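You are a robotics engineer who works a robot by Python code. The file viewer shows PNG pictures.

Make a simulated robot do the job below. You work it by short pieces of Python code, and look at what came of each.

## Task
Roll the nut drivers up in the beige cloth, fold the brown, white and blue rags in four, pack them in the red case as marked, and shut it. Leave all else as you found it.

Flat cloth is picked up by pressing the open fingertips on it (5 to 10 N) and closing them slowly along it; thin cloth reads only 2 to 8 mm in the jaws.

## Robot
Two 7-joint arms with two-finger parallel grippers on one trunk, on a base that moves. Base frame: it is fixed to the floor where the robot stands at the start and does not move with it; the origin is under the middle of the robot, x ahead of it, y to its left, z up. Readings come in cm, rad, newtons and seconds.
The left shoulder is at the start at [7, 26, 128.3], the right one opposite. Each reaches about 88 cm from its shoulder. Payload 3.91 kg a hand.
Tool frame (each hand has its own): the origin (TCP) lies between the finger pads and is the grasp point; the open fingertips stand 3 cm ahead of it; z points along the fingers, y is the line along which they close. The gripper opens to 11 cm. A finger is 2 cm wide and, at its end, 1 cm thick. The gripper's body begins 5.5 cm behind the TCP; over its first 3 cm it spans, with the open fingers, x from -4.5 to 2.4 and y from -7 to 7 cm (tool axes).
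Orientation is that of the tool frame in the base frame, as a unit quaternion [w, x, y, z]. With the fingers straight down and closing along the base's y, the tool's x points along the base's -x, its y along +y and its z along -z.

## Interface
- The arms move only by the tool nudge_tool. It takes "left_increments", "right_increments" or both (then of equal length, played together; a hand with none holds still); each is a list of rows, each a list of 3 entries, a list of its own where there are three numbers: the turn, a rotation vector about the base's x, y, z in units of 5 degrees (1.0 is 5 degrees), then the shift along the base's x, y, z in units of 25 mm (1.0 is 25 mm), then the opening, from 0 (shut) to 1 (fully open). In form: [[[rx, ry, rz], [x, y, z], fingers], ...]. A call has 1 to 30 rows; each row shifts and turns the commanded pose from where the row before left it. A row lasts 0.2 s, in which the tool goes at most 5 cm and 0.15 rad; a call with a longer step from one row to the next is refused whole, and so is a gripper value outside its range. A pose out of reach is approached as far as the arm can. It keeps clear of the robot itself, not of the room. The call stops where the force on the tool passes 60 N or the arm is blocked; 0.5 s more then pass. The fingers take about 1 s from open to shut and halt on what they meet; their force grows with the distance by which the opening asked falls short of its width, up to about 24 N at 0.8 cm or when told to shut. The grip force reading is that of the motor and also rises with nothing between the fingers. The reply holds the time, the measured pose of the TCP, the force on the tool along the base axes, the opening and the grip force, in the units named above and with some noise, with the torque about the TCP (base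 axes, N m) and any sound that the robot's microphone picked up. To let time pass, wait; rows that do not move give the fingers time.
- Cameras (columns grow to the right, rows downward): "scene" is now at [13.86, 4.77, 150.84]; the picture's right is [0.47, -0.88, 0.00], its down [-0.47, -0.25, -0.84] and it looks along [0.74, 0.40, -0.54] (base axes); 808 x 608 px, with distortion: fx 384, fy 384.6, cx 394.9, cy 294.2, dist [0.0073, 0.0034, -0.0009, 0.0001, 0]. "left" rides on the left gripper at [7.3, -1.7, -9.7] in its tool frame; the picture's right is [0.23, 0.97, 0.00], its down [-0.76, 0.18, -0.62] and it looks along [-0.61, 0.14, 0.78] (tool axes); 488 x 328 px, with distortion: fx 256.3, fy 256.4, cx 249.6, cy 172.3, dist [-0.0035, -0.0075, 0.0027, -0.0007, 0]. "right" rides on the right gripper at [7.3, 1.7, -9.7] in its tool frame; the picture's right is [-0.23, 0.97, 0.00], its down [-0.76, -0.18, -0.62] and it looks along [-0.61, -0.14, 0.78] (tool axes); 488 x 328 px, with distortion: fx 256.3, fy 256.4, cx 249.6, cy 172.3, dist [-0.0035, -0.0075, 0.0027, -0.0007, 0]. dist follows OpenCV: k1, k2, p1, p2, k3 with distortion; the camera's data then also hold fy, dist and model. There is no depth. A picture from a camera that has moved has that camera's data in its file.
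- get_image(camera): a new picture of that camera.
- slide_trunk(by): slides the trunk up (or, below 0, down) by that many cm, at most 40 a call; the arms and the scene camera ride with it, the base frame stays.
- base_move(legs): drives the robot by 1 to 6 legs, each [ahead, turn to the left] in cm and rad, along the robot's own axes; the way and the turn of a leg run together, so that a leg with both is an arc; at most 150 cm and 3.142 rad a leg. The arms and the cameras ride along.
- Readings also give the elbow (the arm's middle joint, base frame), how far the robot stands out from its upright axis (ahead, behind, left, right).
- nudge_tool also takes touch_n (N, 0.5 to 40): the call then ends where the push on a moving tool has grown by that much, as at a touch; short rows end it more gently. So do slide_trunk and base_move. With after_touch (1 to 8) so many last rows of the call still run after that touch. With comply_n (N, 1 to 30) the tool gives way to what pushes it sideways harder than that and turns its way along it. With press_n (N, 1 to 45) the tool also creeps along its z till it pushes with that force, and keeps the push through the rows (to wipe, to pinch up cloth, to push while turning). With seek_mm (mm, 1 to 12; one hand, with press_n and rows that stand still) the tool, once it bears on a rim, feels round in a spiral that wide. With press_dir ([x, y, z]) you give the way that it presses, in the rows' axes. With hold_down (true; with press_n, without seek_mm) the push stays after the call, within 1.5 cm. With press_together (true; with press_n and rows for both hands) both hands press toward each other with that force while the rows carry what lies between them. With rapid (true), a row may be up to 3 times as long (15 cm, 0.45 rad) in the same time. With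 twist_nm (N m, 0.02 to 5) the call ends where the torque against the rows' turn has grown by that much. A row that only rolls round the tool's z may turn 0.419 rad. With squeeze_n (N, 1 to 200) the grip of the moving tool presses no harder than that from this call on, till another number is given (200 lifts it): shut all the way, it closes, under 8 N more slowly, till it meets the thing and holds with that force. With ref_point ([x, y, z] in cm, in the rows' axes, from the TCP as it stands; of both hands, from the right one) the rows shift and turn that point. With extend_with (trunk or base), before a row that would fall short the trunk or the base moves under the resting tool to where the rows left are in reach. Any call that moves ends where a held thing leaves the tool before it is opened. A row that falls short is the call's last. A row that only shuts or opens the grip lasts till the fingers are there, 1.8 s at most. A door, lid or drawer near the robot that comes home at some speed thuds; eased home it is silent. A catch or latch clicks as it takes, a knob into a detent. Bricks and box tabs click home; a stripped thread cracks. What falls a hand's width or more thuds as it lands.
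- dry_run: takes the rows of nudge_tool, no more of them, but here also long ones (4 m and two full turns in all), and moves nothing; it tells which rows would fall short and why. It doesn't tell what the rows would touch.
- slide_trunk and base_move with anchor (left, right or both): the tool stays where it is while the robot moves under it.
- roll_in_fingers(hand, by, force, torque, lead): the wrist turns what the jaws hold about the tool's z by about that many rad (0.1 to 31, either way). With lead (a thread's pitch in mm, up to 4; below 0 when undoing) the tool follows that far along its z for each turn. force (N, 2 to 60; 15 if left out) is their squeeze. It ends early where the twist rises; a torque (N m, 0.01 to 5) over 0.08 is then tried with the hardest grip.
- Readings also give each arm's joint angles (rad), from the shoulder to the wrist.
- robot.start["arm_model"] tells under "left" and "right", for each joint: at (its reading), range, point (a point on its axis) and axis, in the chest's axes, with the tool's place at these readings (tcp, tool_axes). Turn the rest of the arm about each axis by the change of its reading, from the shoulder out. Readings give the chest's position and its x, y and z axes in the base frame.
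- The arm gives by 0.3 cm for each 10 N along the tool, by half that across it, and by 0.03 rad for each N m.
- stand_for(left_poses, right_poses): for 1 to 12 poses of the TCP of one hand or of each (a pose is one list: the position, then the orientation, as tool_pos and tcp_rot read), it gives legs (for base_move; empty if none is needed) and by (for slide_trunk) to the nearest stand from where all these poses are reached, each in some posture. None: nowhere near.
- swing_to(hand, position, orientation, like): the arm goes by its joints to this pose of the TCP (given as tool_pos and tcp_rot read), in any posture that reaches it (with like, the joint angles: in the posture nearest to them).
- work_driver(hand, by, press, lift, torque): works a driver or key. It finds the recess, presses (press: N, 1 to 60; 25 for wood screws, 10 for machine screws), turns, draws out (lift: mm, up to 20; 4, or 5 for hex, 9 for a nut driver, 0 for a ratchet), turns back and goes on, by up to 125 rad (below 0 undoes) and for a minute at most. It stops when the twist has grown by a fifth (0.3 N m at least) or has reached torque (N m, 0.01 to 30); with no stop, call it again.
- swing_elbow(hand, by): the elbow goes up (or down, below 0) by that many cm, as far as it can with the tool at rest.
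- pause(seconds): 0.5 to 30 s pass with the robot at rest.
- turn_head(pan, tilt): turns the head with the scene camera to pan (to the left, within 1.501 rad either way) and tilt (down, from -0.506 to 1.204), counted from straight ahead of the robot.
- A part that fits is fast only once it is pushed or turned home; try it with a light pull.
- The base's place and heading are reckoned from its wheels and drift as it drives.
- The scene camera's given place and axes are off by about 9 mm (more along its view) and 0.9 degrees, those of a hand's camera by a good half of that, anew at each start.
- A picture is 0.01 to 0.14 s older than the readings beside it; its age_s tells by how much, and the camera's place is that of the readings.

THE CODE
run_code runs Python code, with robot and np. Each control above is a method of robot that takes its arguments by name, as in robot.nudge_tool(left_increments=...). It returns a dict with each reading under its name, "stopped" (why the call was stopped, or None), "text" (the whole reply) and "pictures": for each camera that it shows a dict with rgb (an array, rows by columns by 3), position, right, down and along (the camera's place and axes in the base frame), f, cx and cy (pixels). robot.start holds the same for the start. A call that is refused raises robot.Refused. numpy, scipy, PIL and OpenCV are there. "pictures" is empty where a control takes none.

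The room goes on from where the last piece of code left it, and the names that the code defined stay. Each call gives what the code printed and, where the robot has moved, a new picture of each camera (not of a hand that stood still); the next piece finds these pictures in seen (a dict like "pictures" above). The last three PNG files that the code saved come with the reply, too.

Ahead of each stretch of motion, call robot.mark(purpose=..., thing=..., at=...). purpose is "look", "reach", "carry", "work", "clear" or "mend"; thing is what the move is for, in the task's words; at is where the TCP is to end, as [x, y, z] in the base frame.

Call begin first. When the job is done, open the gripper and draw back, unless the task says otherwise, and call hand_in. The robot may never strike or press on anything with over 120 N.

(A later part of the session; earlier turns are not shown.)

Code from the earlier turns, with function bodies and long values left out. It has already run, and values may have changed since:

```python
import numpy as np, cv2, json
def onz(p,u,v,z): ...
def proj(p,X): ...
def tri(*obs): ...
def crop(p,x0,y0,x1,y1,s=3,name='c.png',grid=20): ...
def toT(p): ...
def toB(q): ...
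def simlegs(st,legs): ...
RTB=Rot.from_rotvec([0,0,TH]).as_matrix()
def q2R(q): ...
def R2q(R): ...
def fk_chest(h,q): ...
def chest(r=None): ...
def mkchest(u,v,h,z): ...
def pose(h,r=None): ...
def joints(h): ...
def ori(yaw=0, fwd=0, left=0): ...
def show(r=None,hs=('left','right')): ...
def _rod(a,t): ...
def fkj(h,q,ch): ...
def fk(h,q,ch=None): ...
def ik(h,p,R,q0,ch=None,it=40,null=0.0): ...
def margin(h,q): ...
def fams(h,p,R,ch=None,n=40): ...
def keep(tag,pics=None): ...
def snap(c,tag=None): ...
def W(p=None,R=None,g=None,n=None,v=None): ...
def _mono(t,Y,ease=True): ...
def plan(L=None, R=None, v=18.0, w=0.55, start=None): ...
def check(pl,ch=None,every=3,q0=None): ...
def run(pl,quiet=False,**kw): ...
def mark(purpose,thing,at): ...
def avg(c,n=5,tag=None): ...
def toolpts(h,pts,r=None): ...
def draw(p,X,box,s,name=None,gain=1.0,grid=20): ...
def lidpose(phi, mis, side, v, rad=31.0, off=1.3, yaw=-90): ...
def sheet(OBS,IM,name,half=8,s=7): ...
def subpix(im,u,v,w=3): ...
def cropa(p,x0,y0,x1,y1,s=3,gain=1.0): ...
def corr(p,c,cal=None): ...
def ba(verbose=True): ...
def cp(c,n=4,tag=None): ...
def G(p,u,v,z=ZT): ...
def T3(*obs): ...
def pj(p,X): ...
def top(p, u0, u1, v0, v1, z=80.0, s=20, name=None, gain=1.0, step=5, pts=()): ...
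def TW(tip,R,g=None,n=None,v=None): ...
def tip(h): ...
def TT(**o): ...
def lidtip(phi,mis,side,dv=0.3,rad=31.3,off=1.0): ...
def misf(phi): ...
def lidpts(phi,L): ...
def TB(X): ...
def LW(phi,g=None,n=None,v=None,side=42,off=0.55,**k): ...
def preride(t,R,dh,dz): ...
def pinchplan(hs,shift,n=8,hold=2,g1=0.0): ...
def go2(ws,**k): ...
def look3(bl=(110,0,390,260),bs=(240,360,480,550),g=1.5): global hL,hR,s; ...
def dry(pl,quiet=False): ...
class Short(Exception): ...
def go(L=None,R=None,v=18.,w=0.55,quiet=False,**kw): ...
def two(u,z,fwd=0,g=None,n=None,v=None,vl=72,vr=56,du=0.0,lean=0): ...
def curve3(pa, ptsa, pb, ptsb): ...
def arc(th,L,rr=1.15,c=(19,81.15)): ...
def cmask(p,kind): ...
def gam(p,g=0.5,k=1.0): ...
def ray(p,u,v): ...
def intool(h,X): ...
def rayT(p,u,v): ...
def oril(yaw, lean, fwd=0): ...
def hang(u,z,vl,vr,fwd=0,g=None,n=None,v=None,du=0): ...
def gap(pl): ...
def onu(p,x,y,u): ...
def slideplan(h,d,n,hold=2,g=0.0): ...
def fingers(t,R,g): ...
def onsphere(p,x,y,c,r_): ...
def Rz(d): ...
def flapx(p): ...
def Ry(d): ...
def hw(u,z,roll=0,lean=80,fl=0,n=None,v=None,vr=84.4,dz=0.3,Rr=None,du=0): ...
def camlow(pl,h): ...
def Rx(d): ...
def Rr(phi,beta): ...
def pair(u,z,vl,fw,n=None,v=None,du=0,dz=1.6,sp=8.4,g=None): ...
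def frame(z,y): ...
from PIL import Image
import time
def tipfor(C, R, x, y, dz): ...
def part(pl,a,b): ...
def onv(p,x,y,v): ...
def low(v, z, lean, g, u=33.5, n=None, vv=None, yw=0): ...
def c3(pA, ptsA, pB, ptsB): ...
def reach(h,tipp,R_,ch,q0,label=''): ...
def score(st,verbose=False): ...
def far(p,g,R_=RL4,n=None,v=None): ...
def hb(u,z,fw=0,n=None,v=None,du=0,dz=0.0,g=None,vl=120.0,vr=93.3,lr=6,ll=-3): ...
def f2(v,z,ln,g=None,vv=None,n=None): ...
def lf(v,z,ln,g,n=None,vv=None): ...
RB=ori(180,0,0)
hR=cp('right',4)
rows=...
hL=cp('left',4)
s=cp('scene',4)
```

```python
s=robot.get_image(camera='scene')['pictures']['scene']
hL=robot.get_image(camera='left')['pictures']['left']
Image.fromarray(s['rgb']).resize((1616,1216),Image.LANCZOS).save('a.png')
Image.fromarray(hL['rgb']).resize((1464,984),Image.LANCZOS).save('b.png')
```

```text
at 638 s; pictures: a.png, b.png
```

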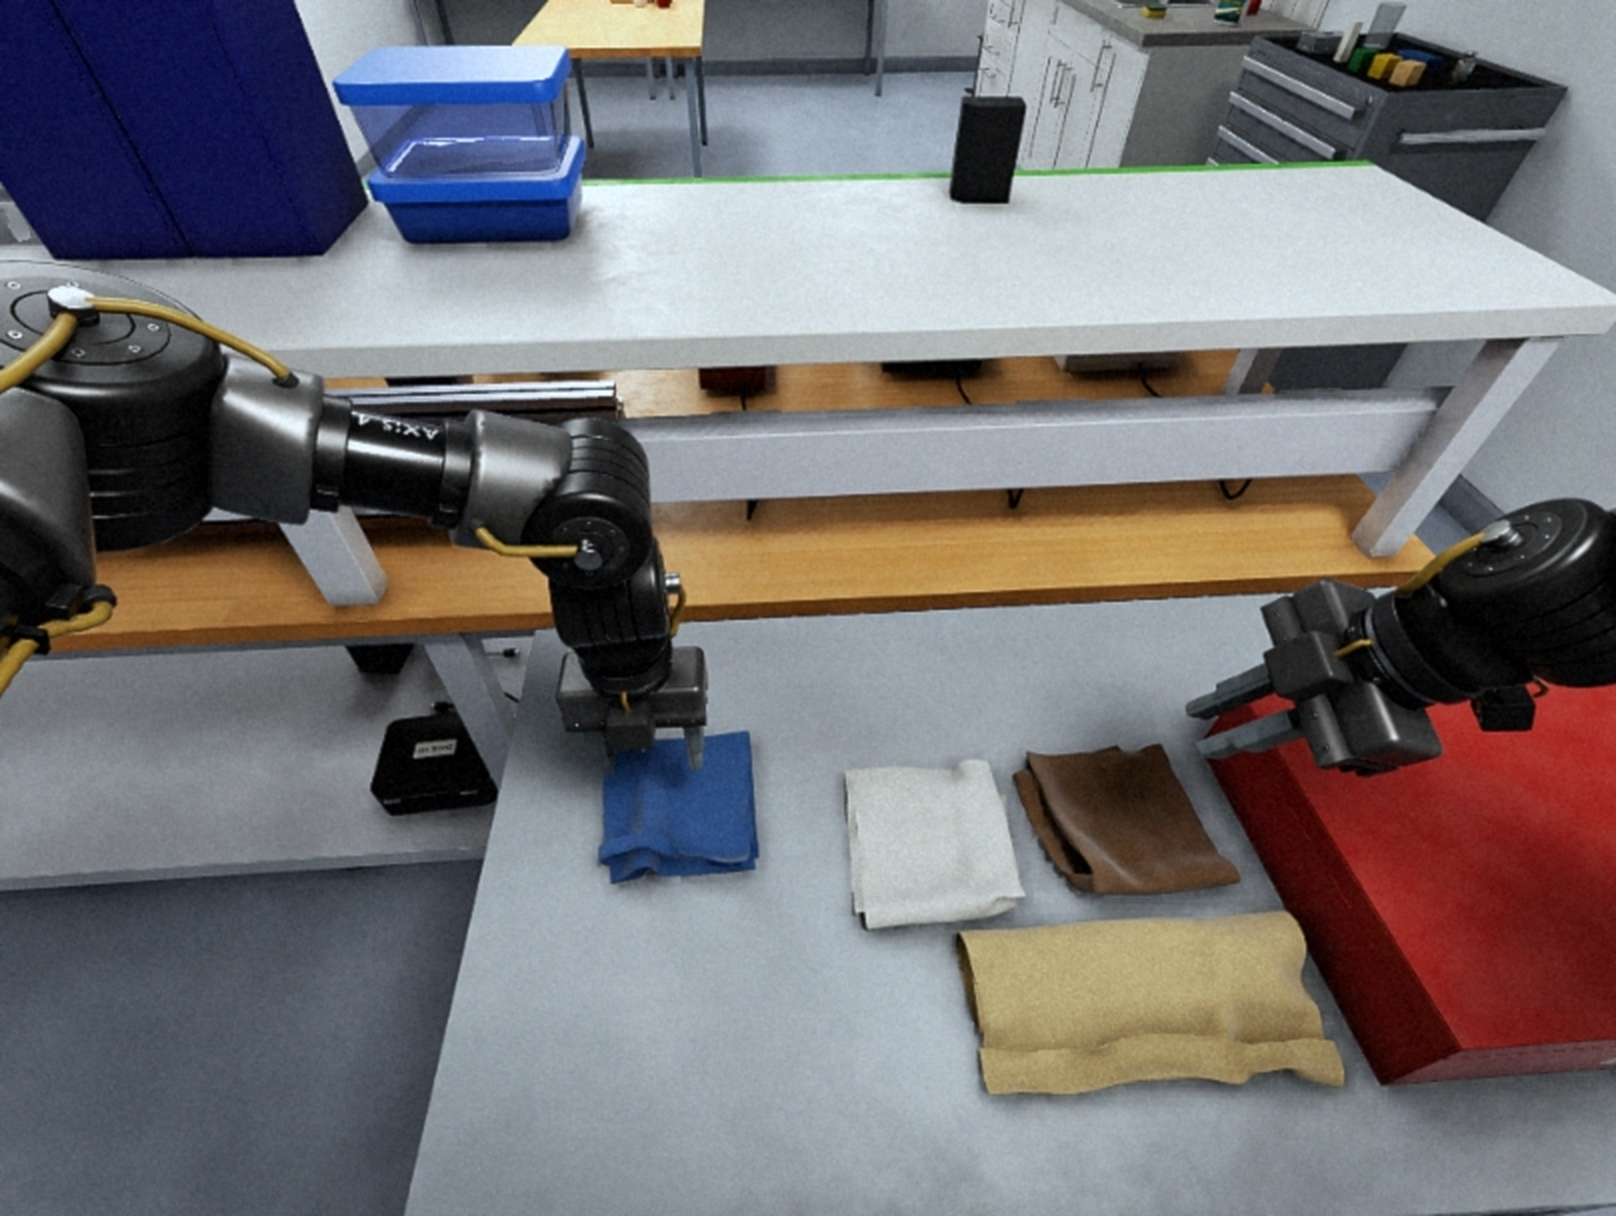

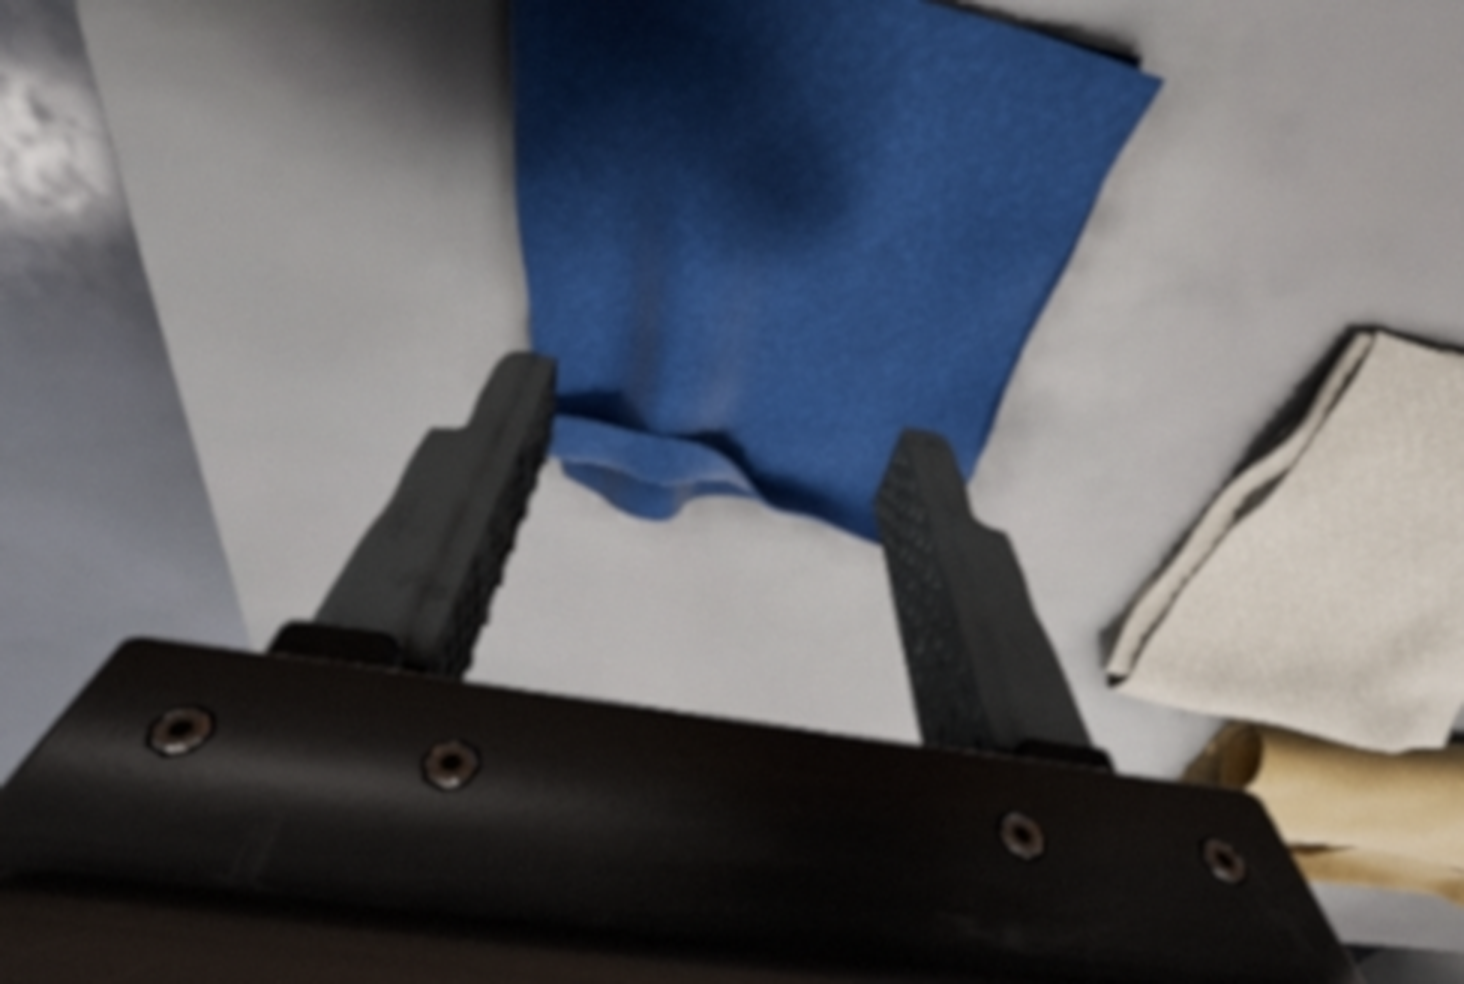

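```python
s=cp('scene',4);hL=cp('left',4)
a=top(s,18,48,86,116,80.6,25,None,1.3);b=top(hL,18,48,86,116,80.6,25,None,1.6)
Image.fromarray(np.hstack([a,b])).save('a.png')
top(s,4,44,42,90,80.6,25,'b.png',1.1);
```

```text
at 638 s; pictures: a.png, b.png
```

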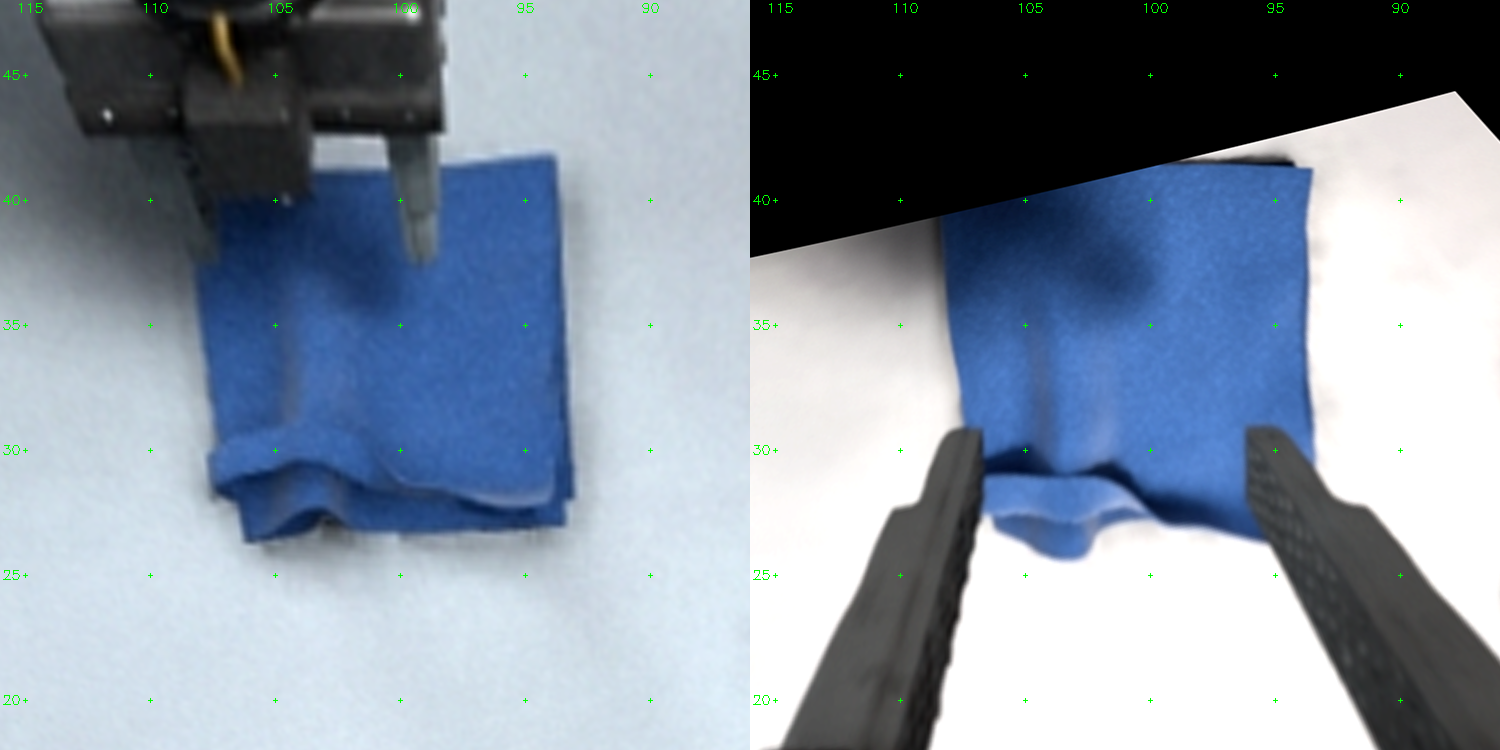

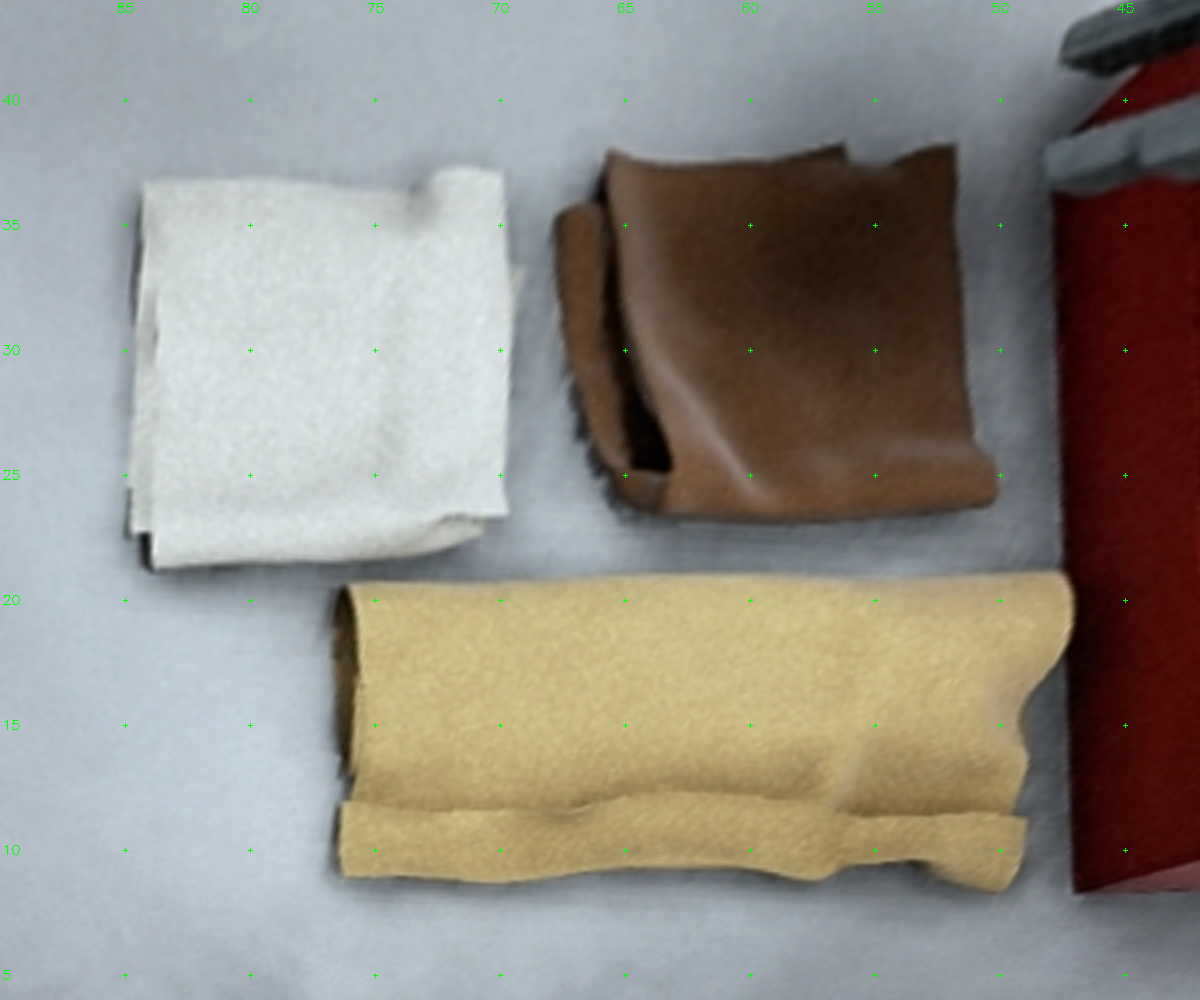

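```python
dg=np.array([1,1,0])/np.sqrt(2)
apx=np.array([41.2,108.5,0]);c=apx-2.7*dg
mark('reach','blue rag',[c[0],c[1],83.2])
go(L=[TW([c[0],c[1],84.5],ori(135,0,0),7.2)],v=10,w=0.7)
hL=cp('left',4);s=cp('scene',4)
a=top(s,22,52,88,118,80.6,25,None,1.3);b=top(hL,22,52,88,118,80.6,25,None,1.4)
Image.fromarray(np.hstack([a,b])).save('a.png')
draw(hL,[],(0,0,488,328),3,'b.png',1.3);
```

```text
t 639.2 stopped None base [-17.8  92.3] -0.052 chest z 128.1
left [ 39.34 106.51  87.45] z [-0.01 -0.   -1.  ] y [-0.71 -0.7   0.  ] F [ 0.3  0.5 -0.1] open 7.24 gf 0.1 q [ 1.59  0.25 -2.2   1.42 -0.96  0.12 -1.11] elb [ 28. 123. 127.]
["left joints allow a turn about the tool's z of: [2.094, -4.363]"]
at 639 s; pictures: scene, left, a.png, b.png
```

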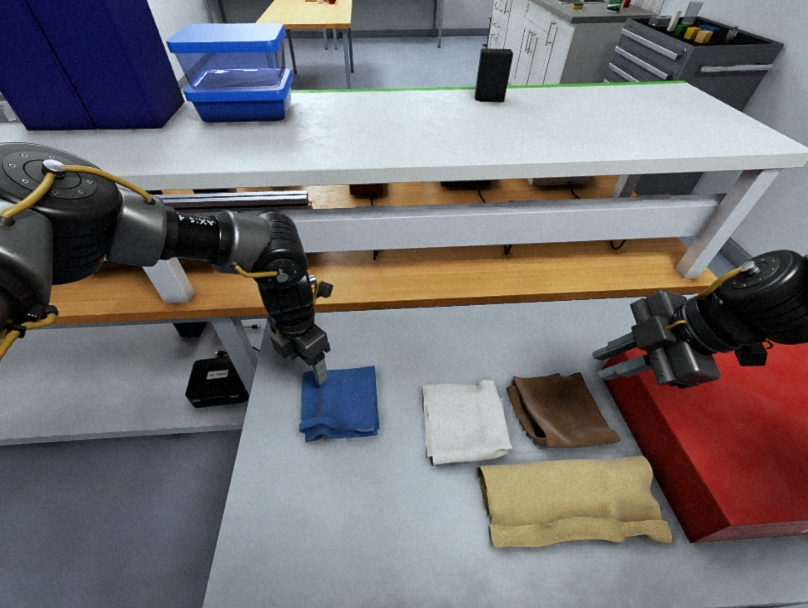

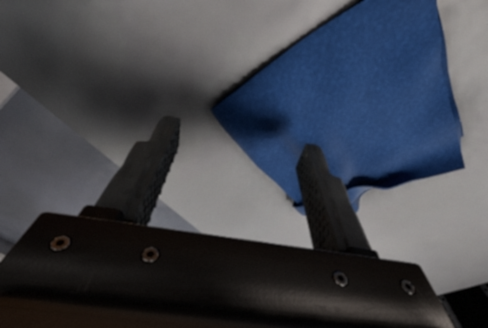

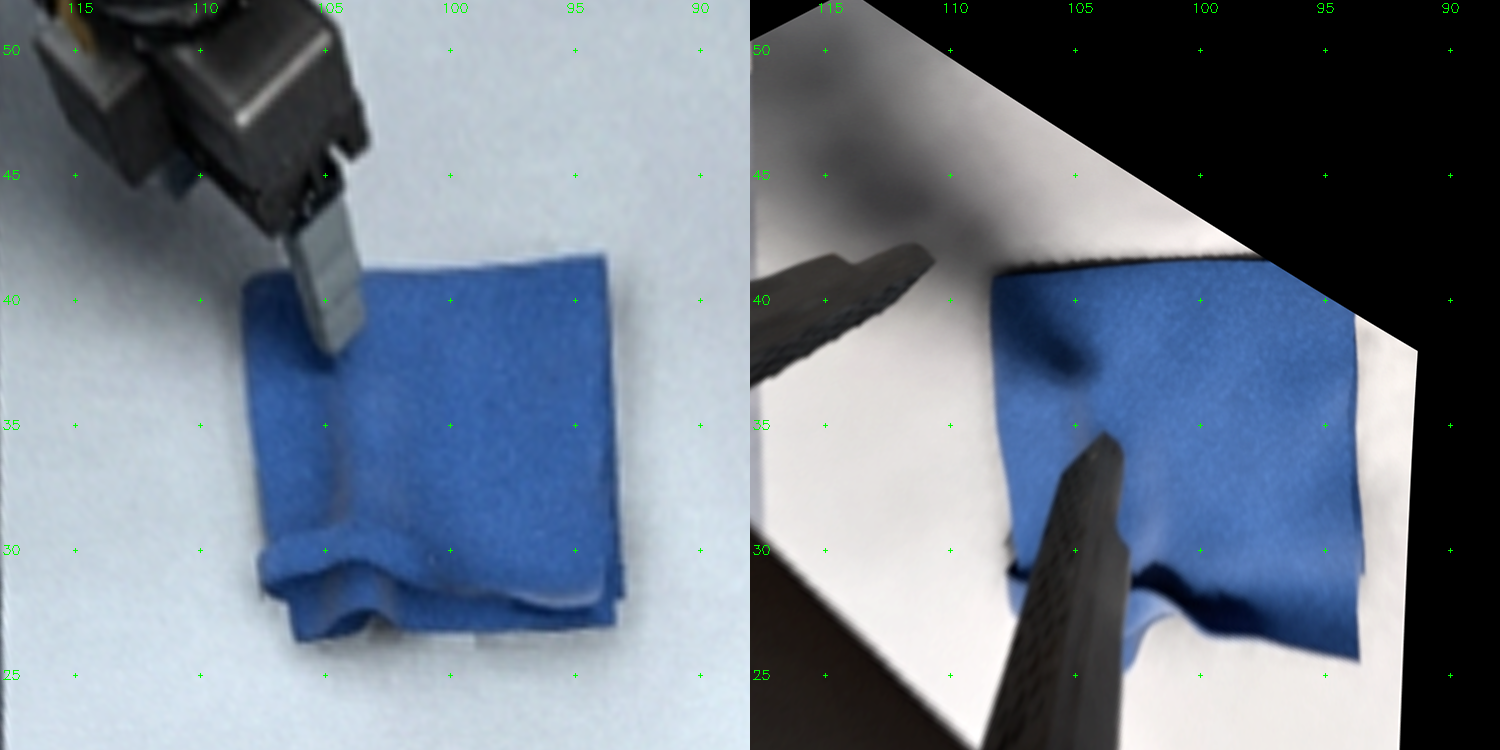

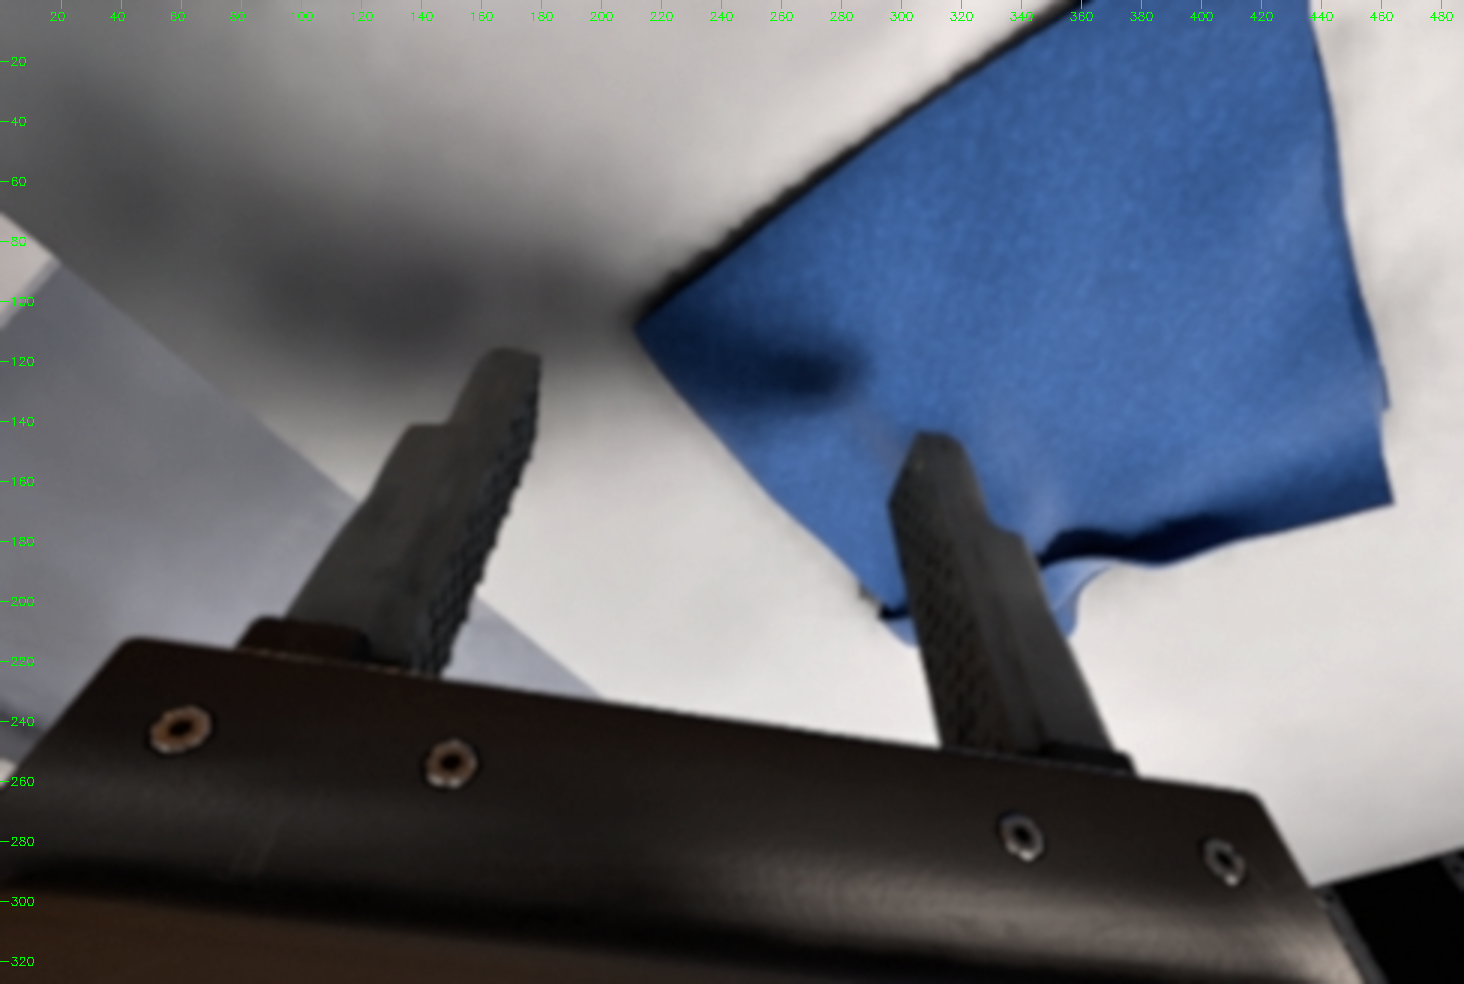

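```python
apx=np.array([41.1,108.35,0]);c=apx-2.7*dg
Rg=oril(135,-3);print(Rg[:,2].round(3),Rg[:,1].round(3))
go(L=[TW([c[0],c[1],81.2],Rg,7.2)],v=8,quiet=True)
r=run(plan(L=[TW([c[0],c[1],79.9],Rg,7.2,n=4)]),touch_n=3)
print(tip('left').round(2))
pl=pinchplan(['left'],{'left':-2.0*dg},n=6,hold=2,g1=3.2)
pl['left']['rows']=pl['left']['rows'][:-1]
r=run(pl,press_n=5);print(tip('left').round(2))
hL=cp('left',4);s=cp('scene',4)
draw(hL,[],(100,0,488,240),4,'a.png',1.5);draw(s,[],(270,330,410,460),8,'b.png',1.3);
```

```text
[-0.037 -0.037 -0.999] [-0.706 -0.706  0.052]
t 641.6 stopped stopped in row 4 (left hand): the force on the tool changed by as much as was asked; the commanded pose now lies on the row's line, as far along as the tool got base [-17.8  92.3] -0.052 chest z 128.09
left [ 39.29 106.44  83.24] z [-0.03 -0.04 -1.  ] y [-0.7  -0.71  0.05] F [0.6 0.6 0.8] open 7.24 gf 0.0 q [ 1.5   0.23 -2.21  1.31 -0.9   0.14 -1.17] elb [ 28. 122. 124.]
["left joints allow a turn about the tool's z of: [1.92, -4.538]", "stopped in row 4 (left hand): the force on the tool changed by as much as was asked; the commanded pose now lies on the row's line, as far along as the tool got"]
[ 39.18 106.33  80.24]
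t 643.6 stopped None base [-17.8  92.3] -0.052 chest z 128.1
left [ 37.93 105.15  83.24] z [-0.04 -0.04 -1.  ] y [-0.7  -0.71  0.05] F [1.3 1.5 5.4] open 3.06 gf 0.2 q [ 1.5   0.23 -2.2   1.36 -0.91  0.1  -1.13] elb [ 28. 122. 124.]
["left joints allow a turn about the tool's z of: [2.094, -4.363]"]
[ 37.82 105.04  80.24]
at 644 s; pictures: scene, left, a.png, b.png
```

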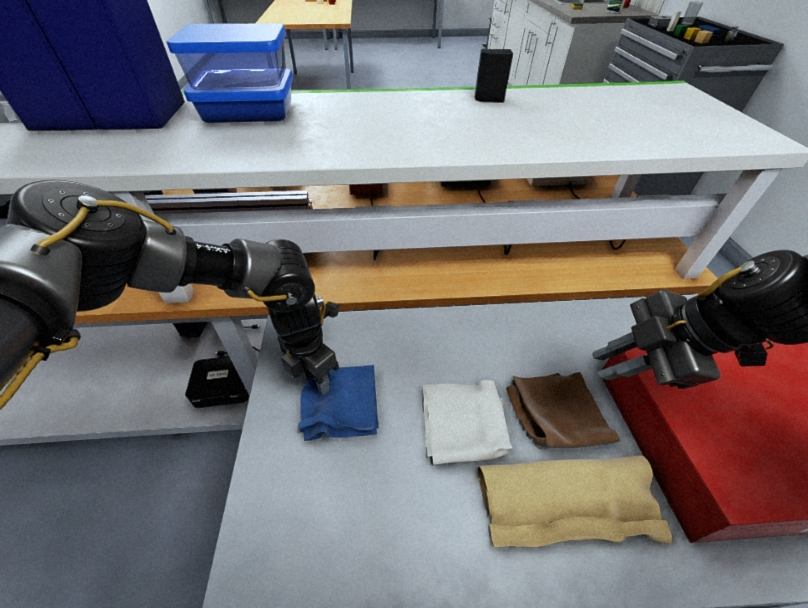

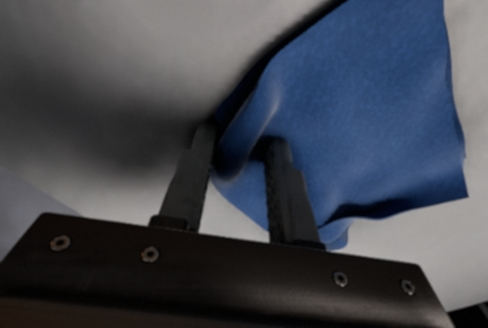

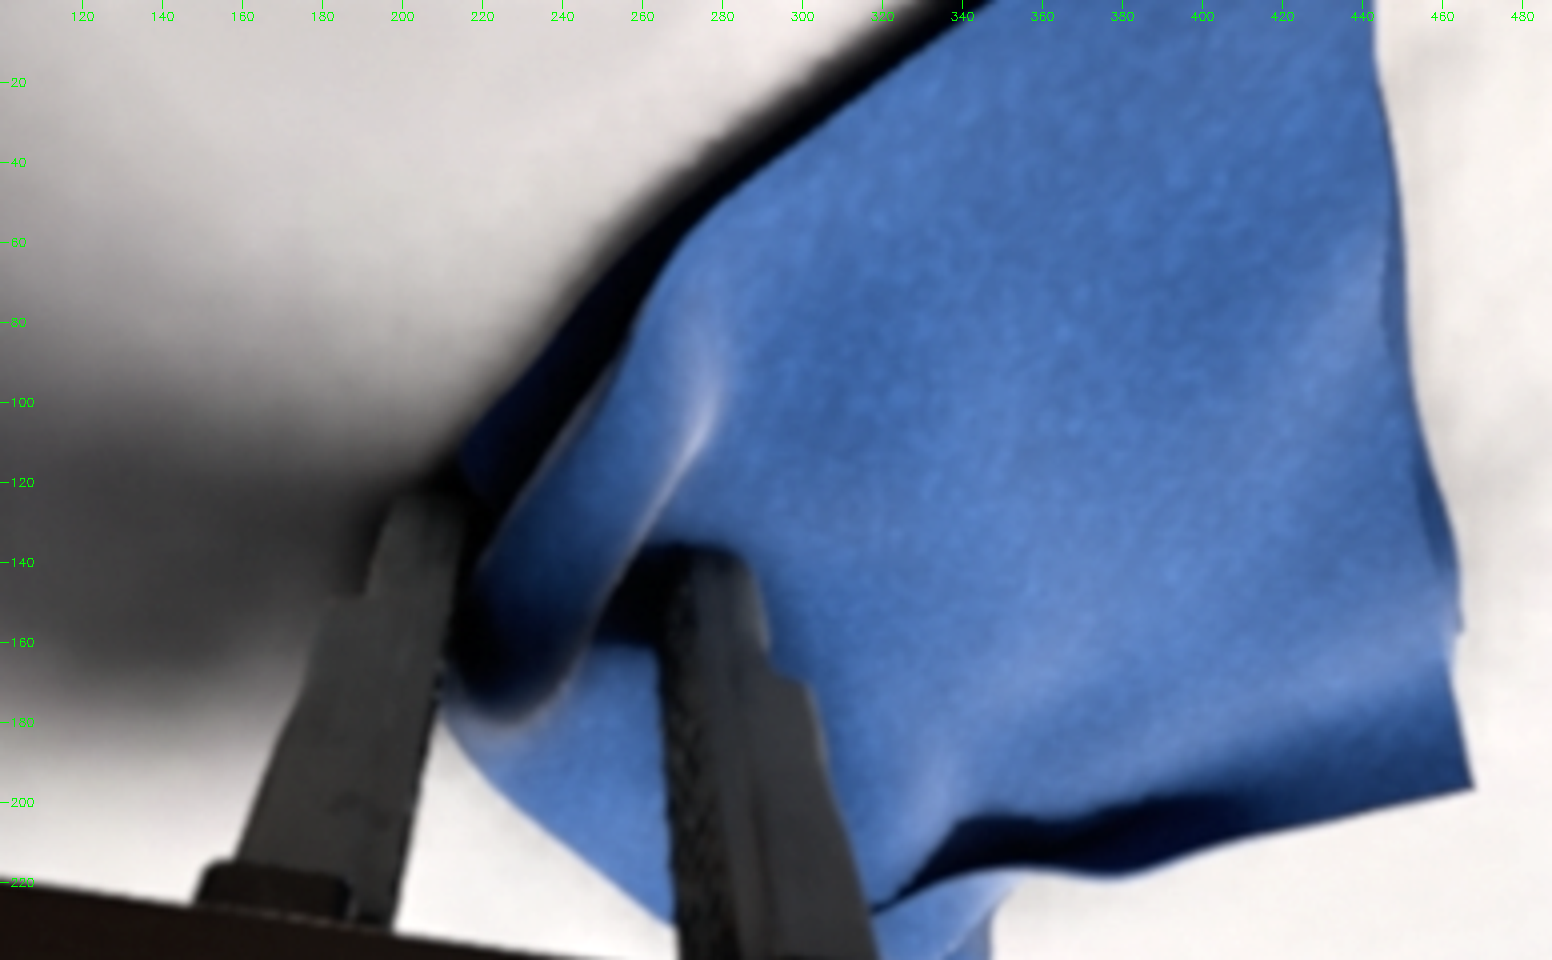

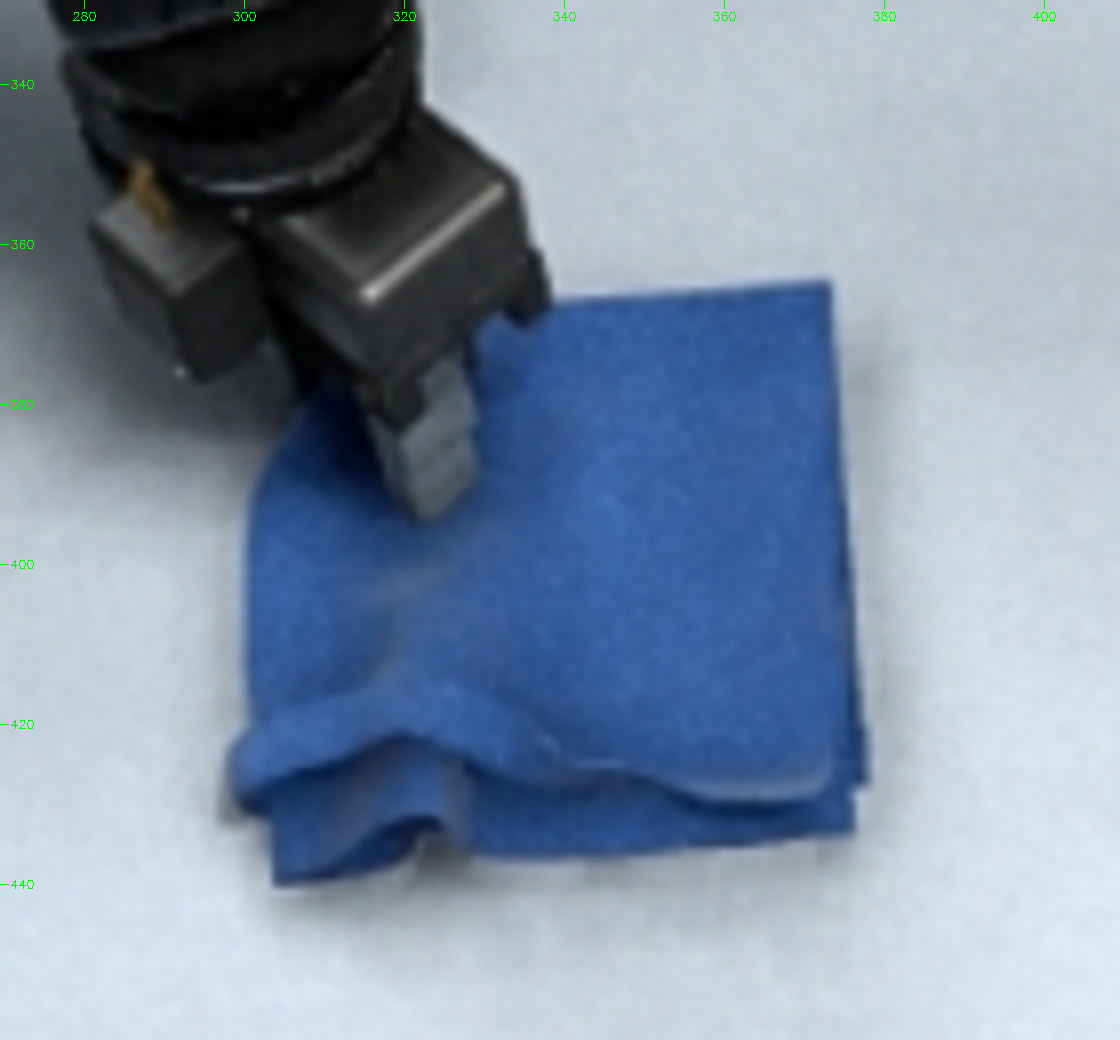

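```python
pl=pinchplan(['left'],{'left':-1.3*dg},n=5,hold=0,g1=0.0)
r=run(pl,press_n=3);print(tip('left').round(2))
hL=cp('left',4);s=cp('scene',4)
draw(hL,[],(100,0,488,240),4,'a.png',2.0);
```

```text
t 645.2 stopped None base [-17.8  92.3] -0.052 chest z 128.1
left [ 37.02 104.31  83.34] z [-0.04 -0.04 -1.  ] y [-0.7  -0.71  0.05] F [1.2 0.9 3.2] open 0.75 gf 4.4 q [ 1.5   0.22 -2.18  1.39 -0.91  0.08 -1.09] elb [ 28. 122. 124.]
["left joints allow a turn about the tool's z of: [2.094, -4.363]"]
[ 36.91 104.2   80.34]
at 645 s; pictures: scene, left, a.png
```

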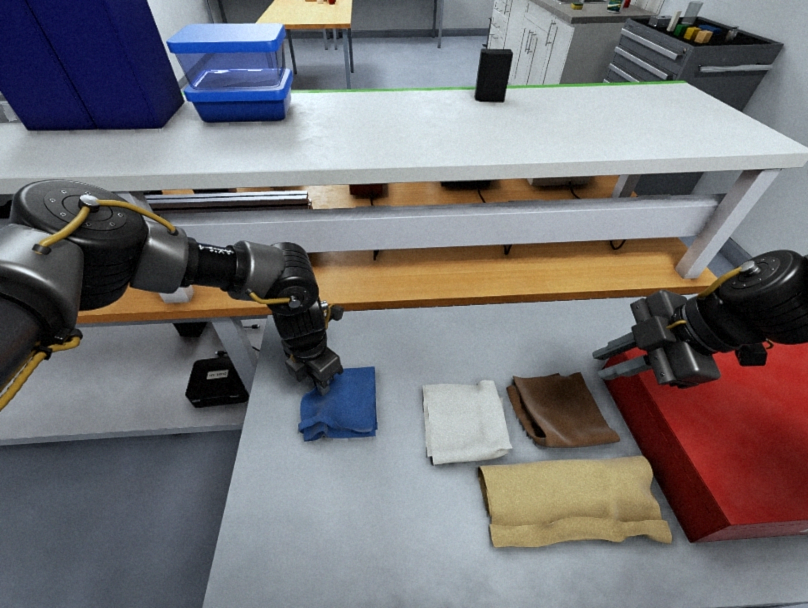

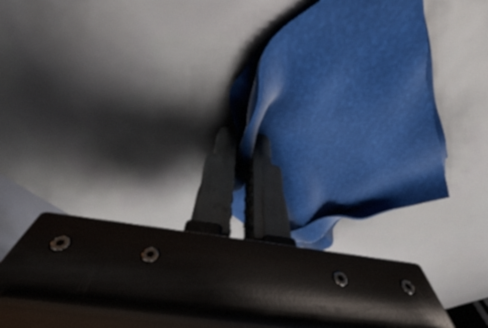

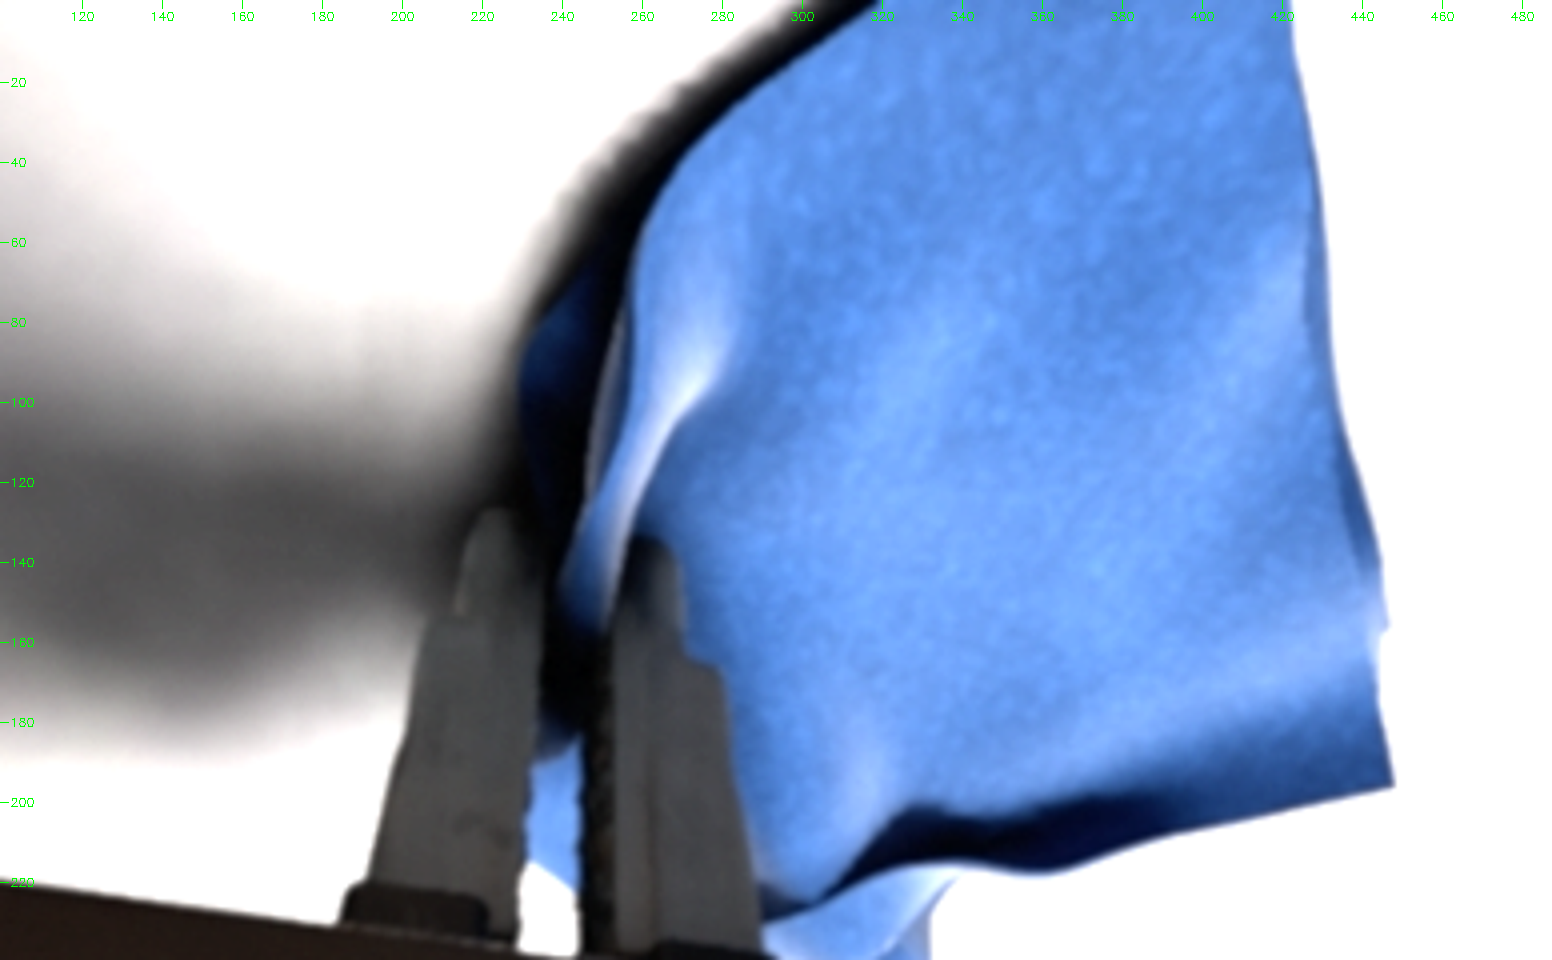

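```python
t0=tip('left').copy()
mark('carry','blue rag',[t0[0]-1,t0[1]-1,88.5])
go(L=[TW(t0+[0,0,0.4],Rg,0,n=2),TW(t0-1.2*dg+[0,0,5],oril(135,0),0)],v=6)
hL=cp('left',4);s=cp('scene',4)
draw(hL,[],(100,0,488,240),4,'a.png',1.6);draw(s,[],(270,330,410,460),8,'b.png',1.3);
```

```text
t 646.9 stopped None base [-17.8  92.3] -0.052 chest z 128.09
left [ 35.96 103.23  88.27] z [ 0.  0. -1.] y [-0.71 -0.7  -0.  ] F [0.3 0.4 0. ] open 0.44 gf 24.3 q [ 1.6   0.22 -2.14  1.55 -1.    0.04 -0.98] elb [ 28. 122. 127.]
["left joints allow a turn about the tool's z of: [2.094, -4.189]"]
at 647 s; pictures: scene, left, a.png, b.png
```

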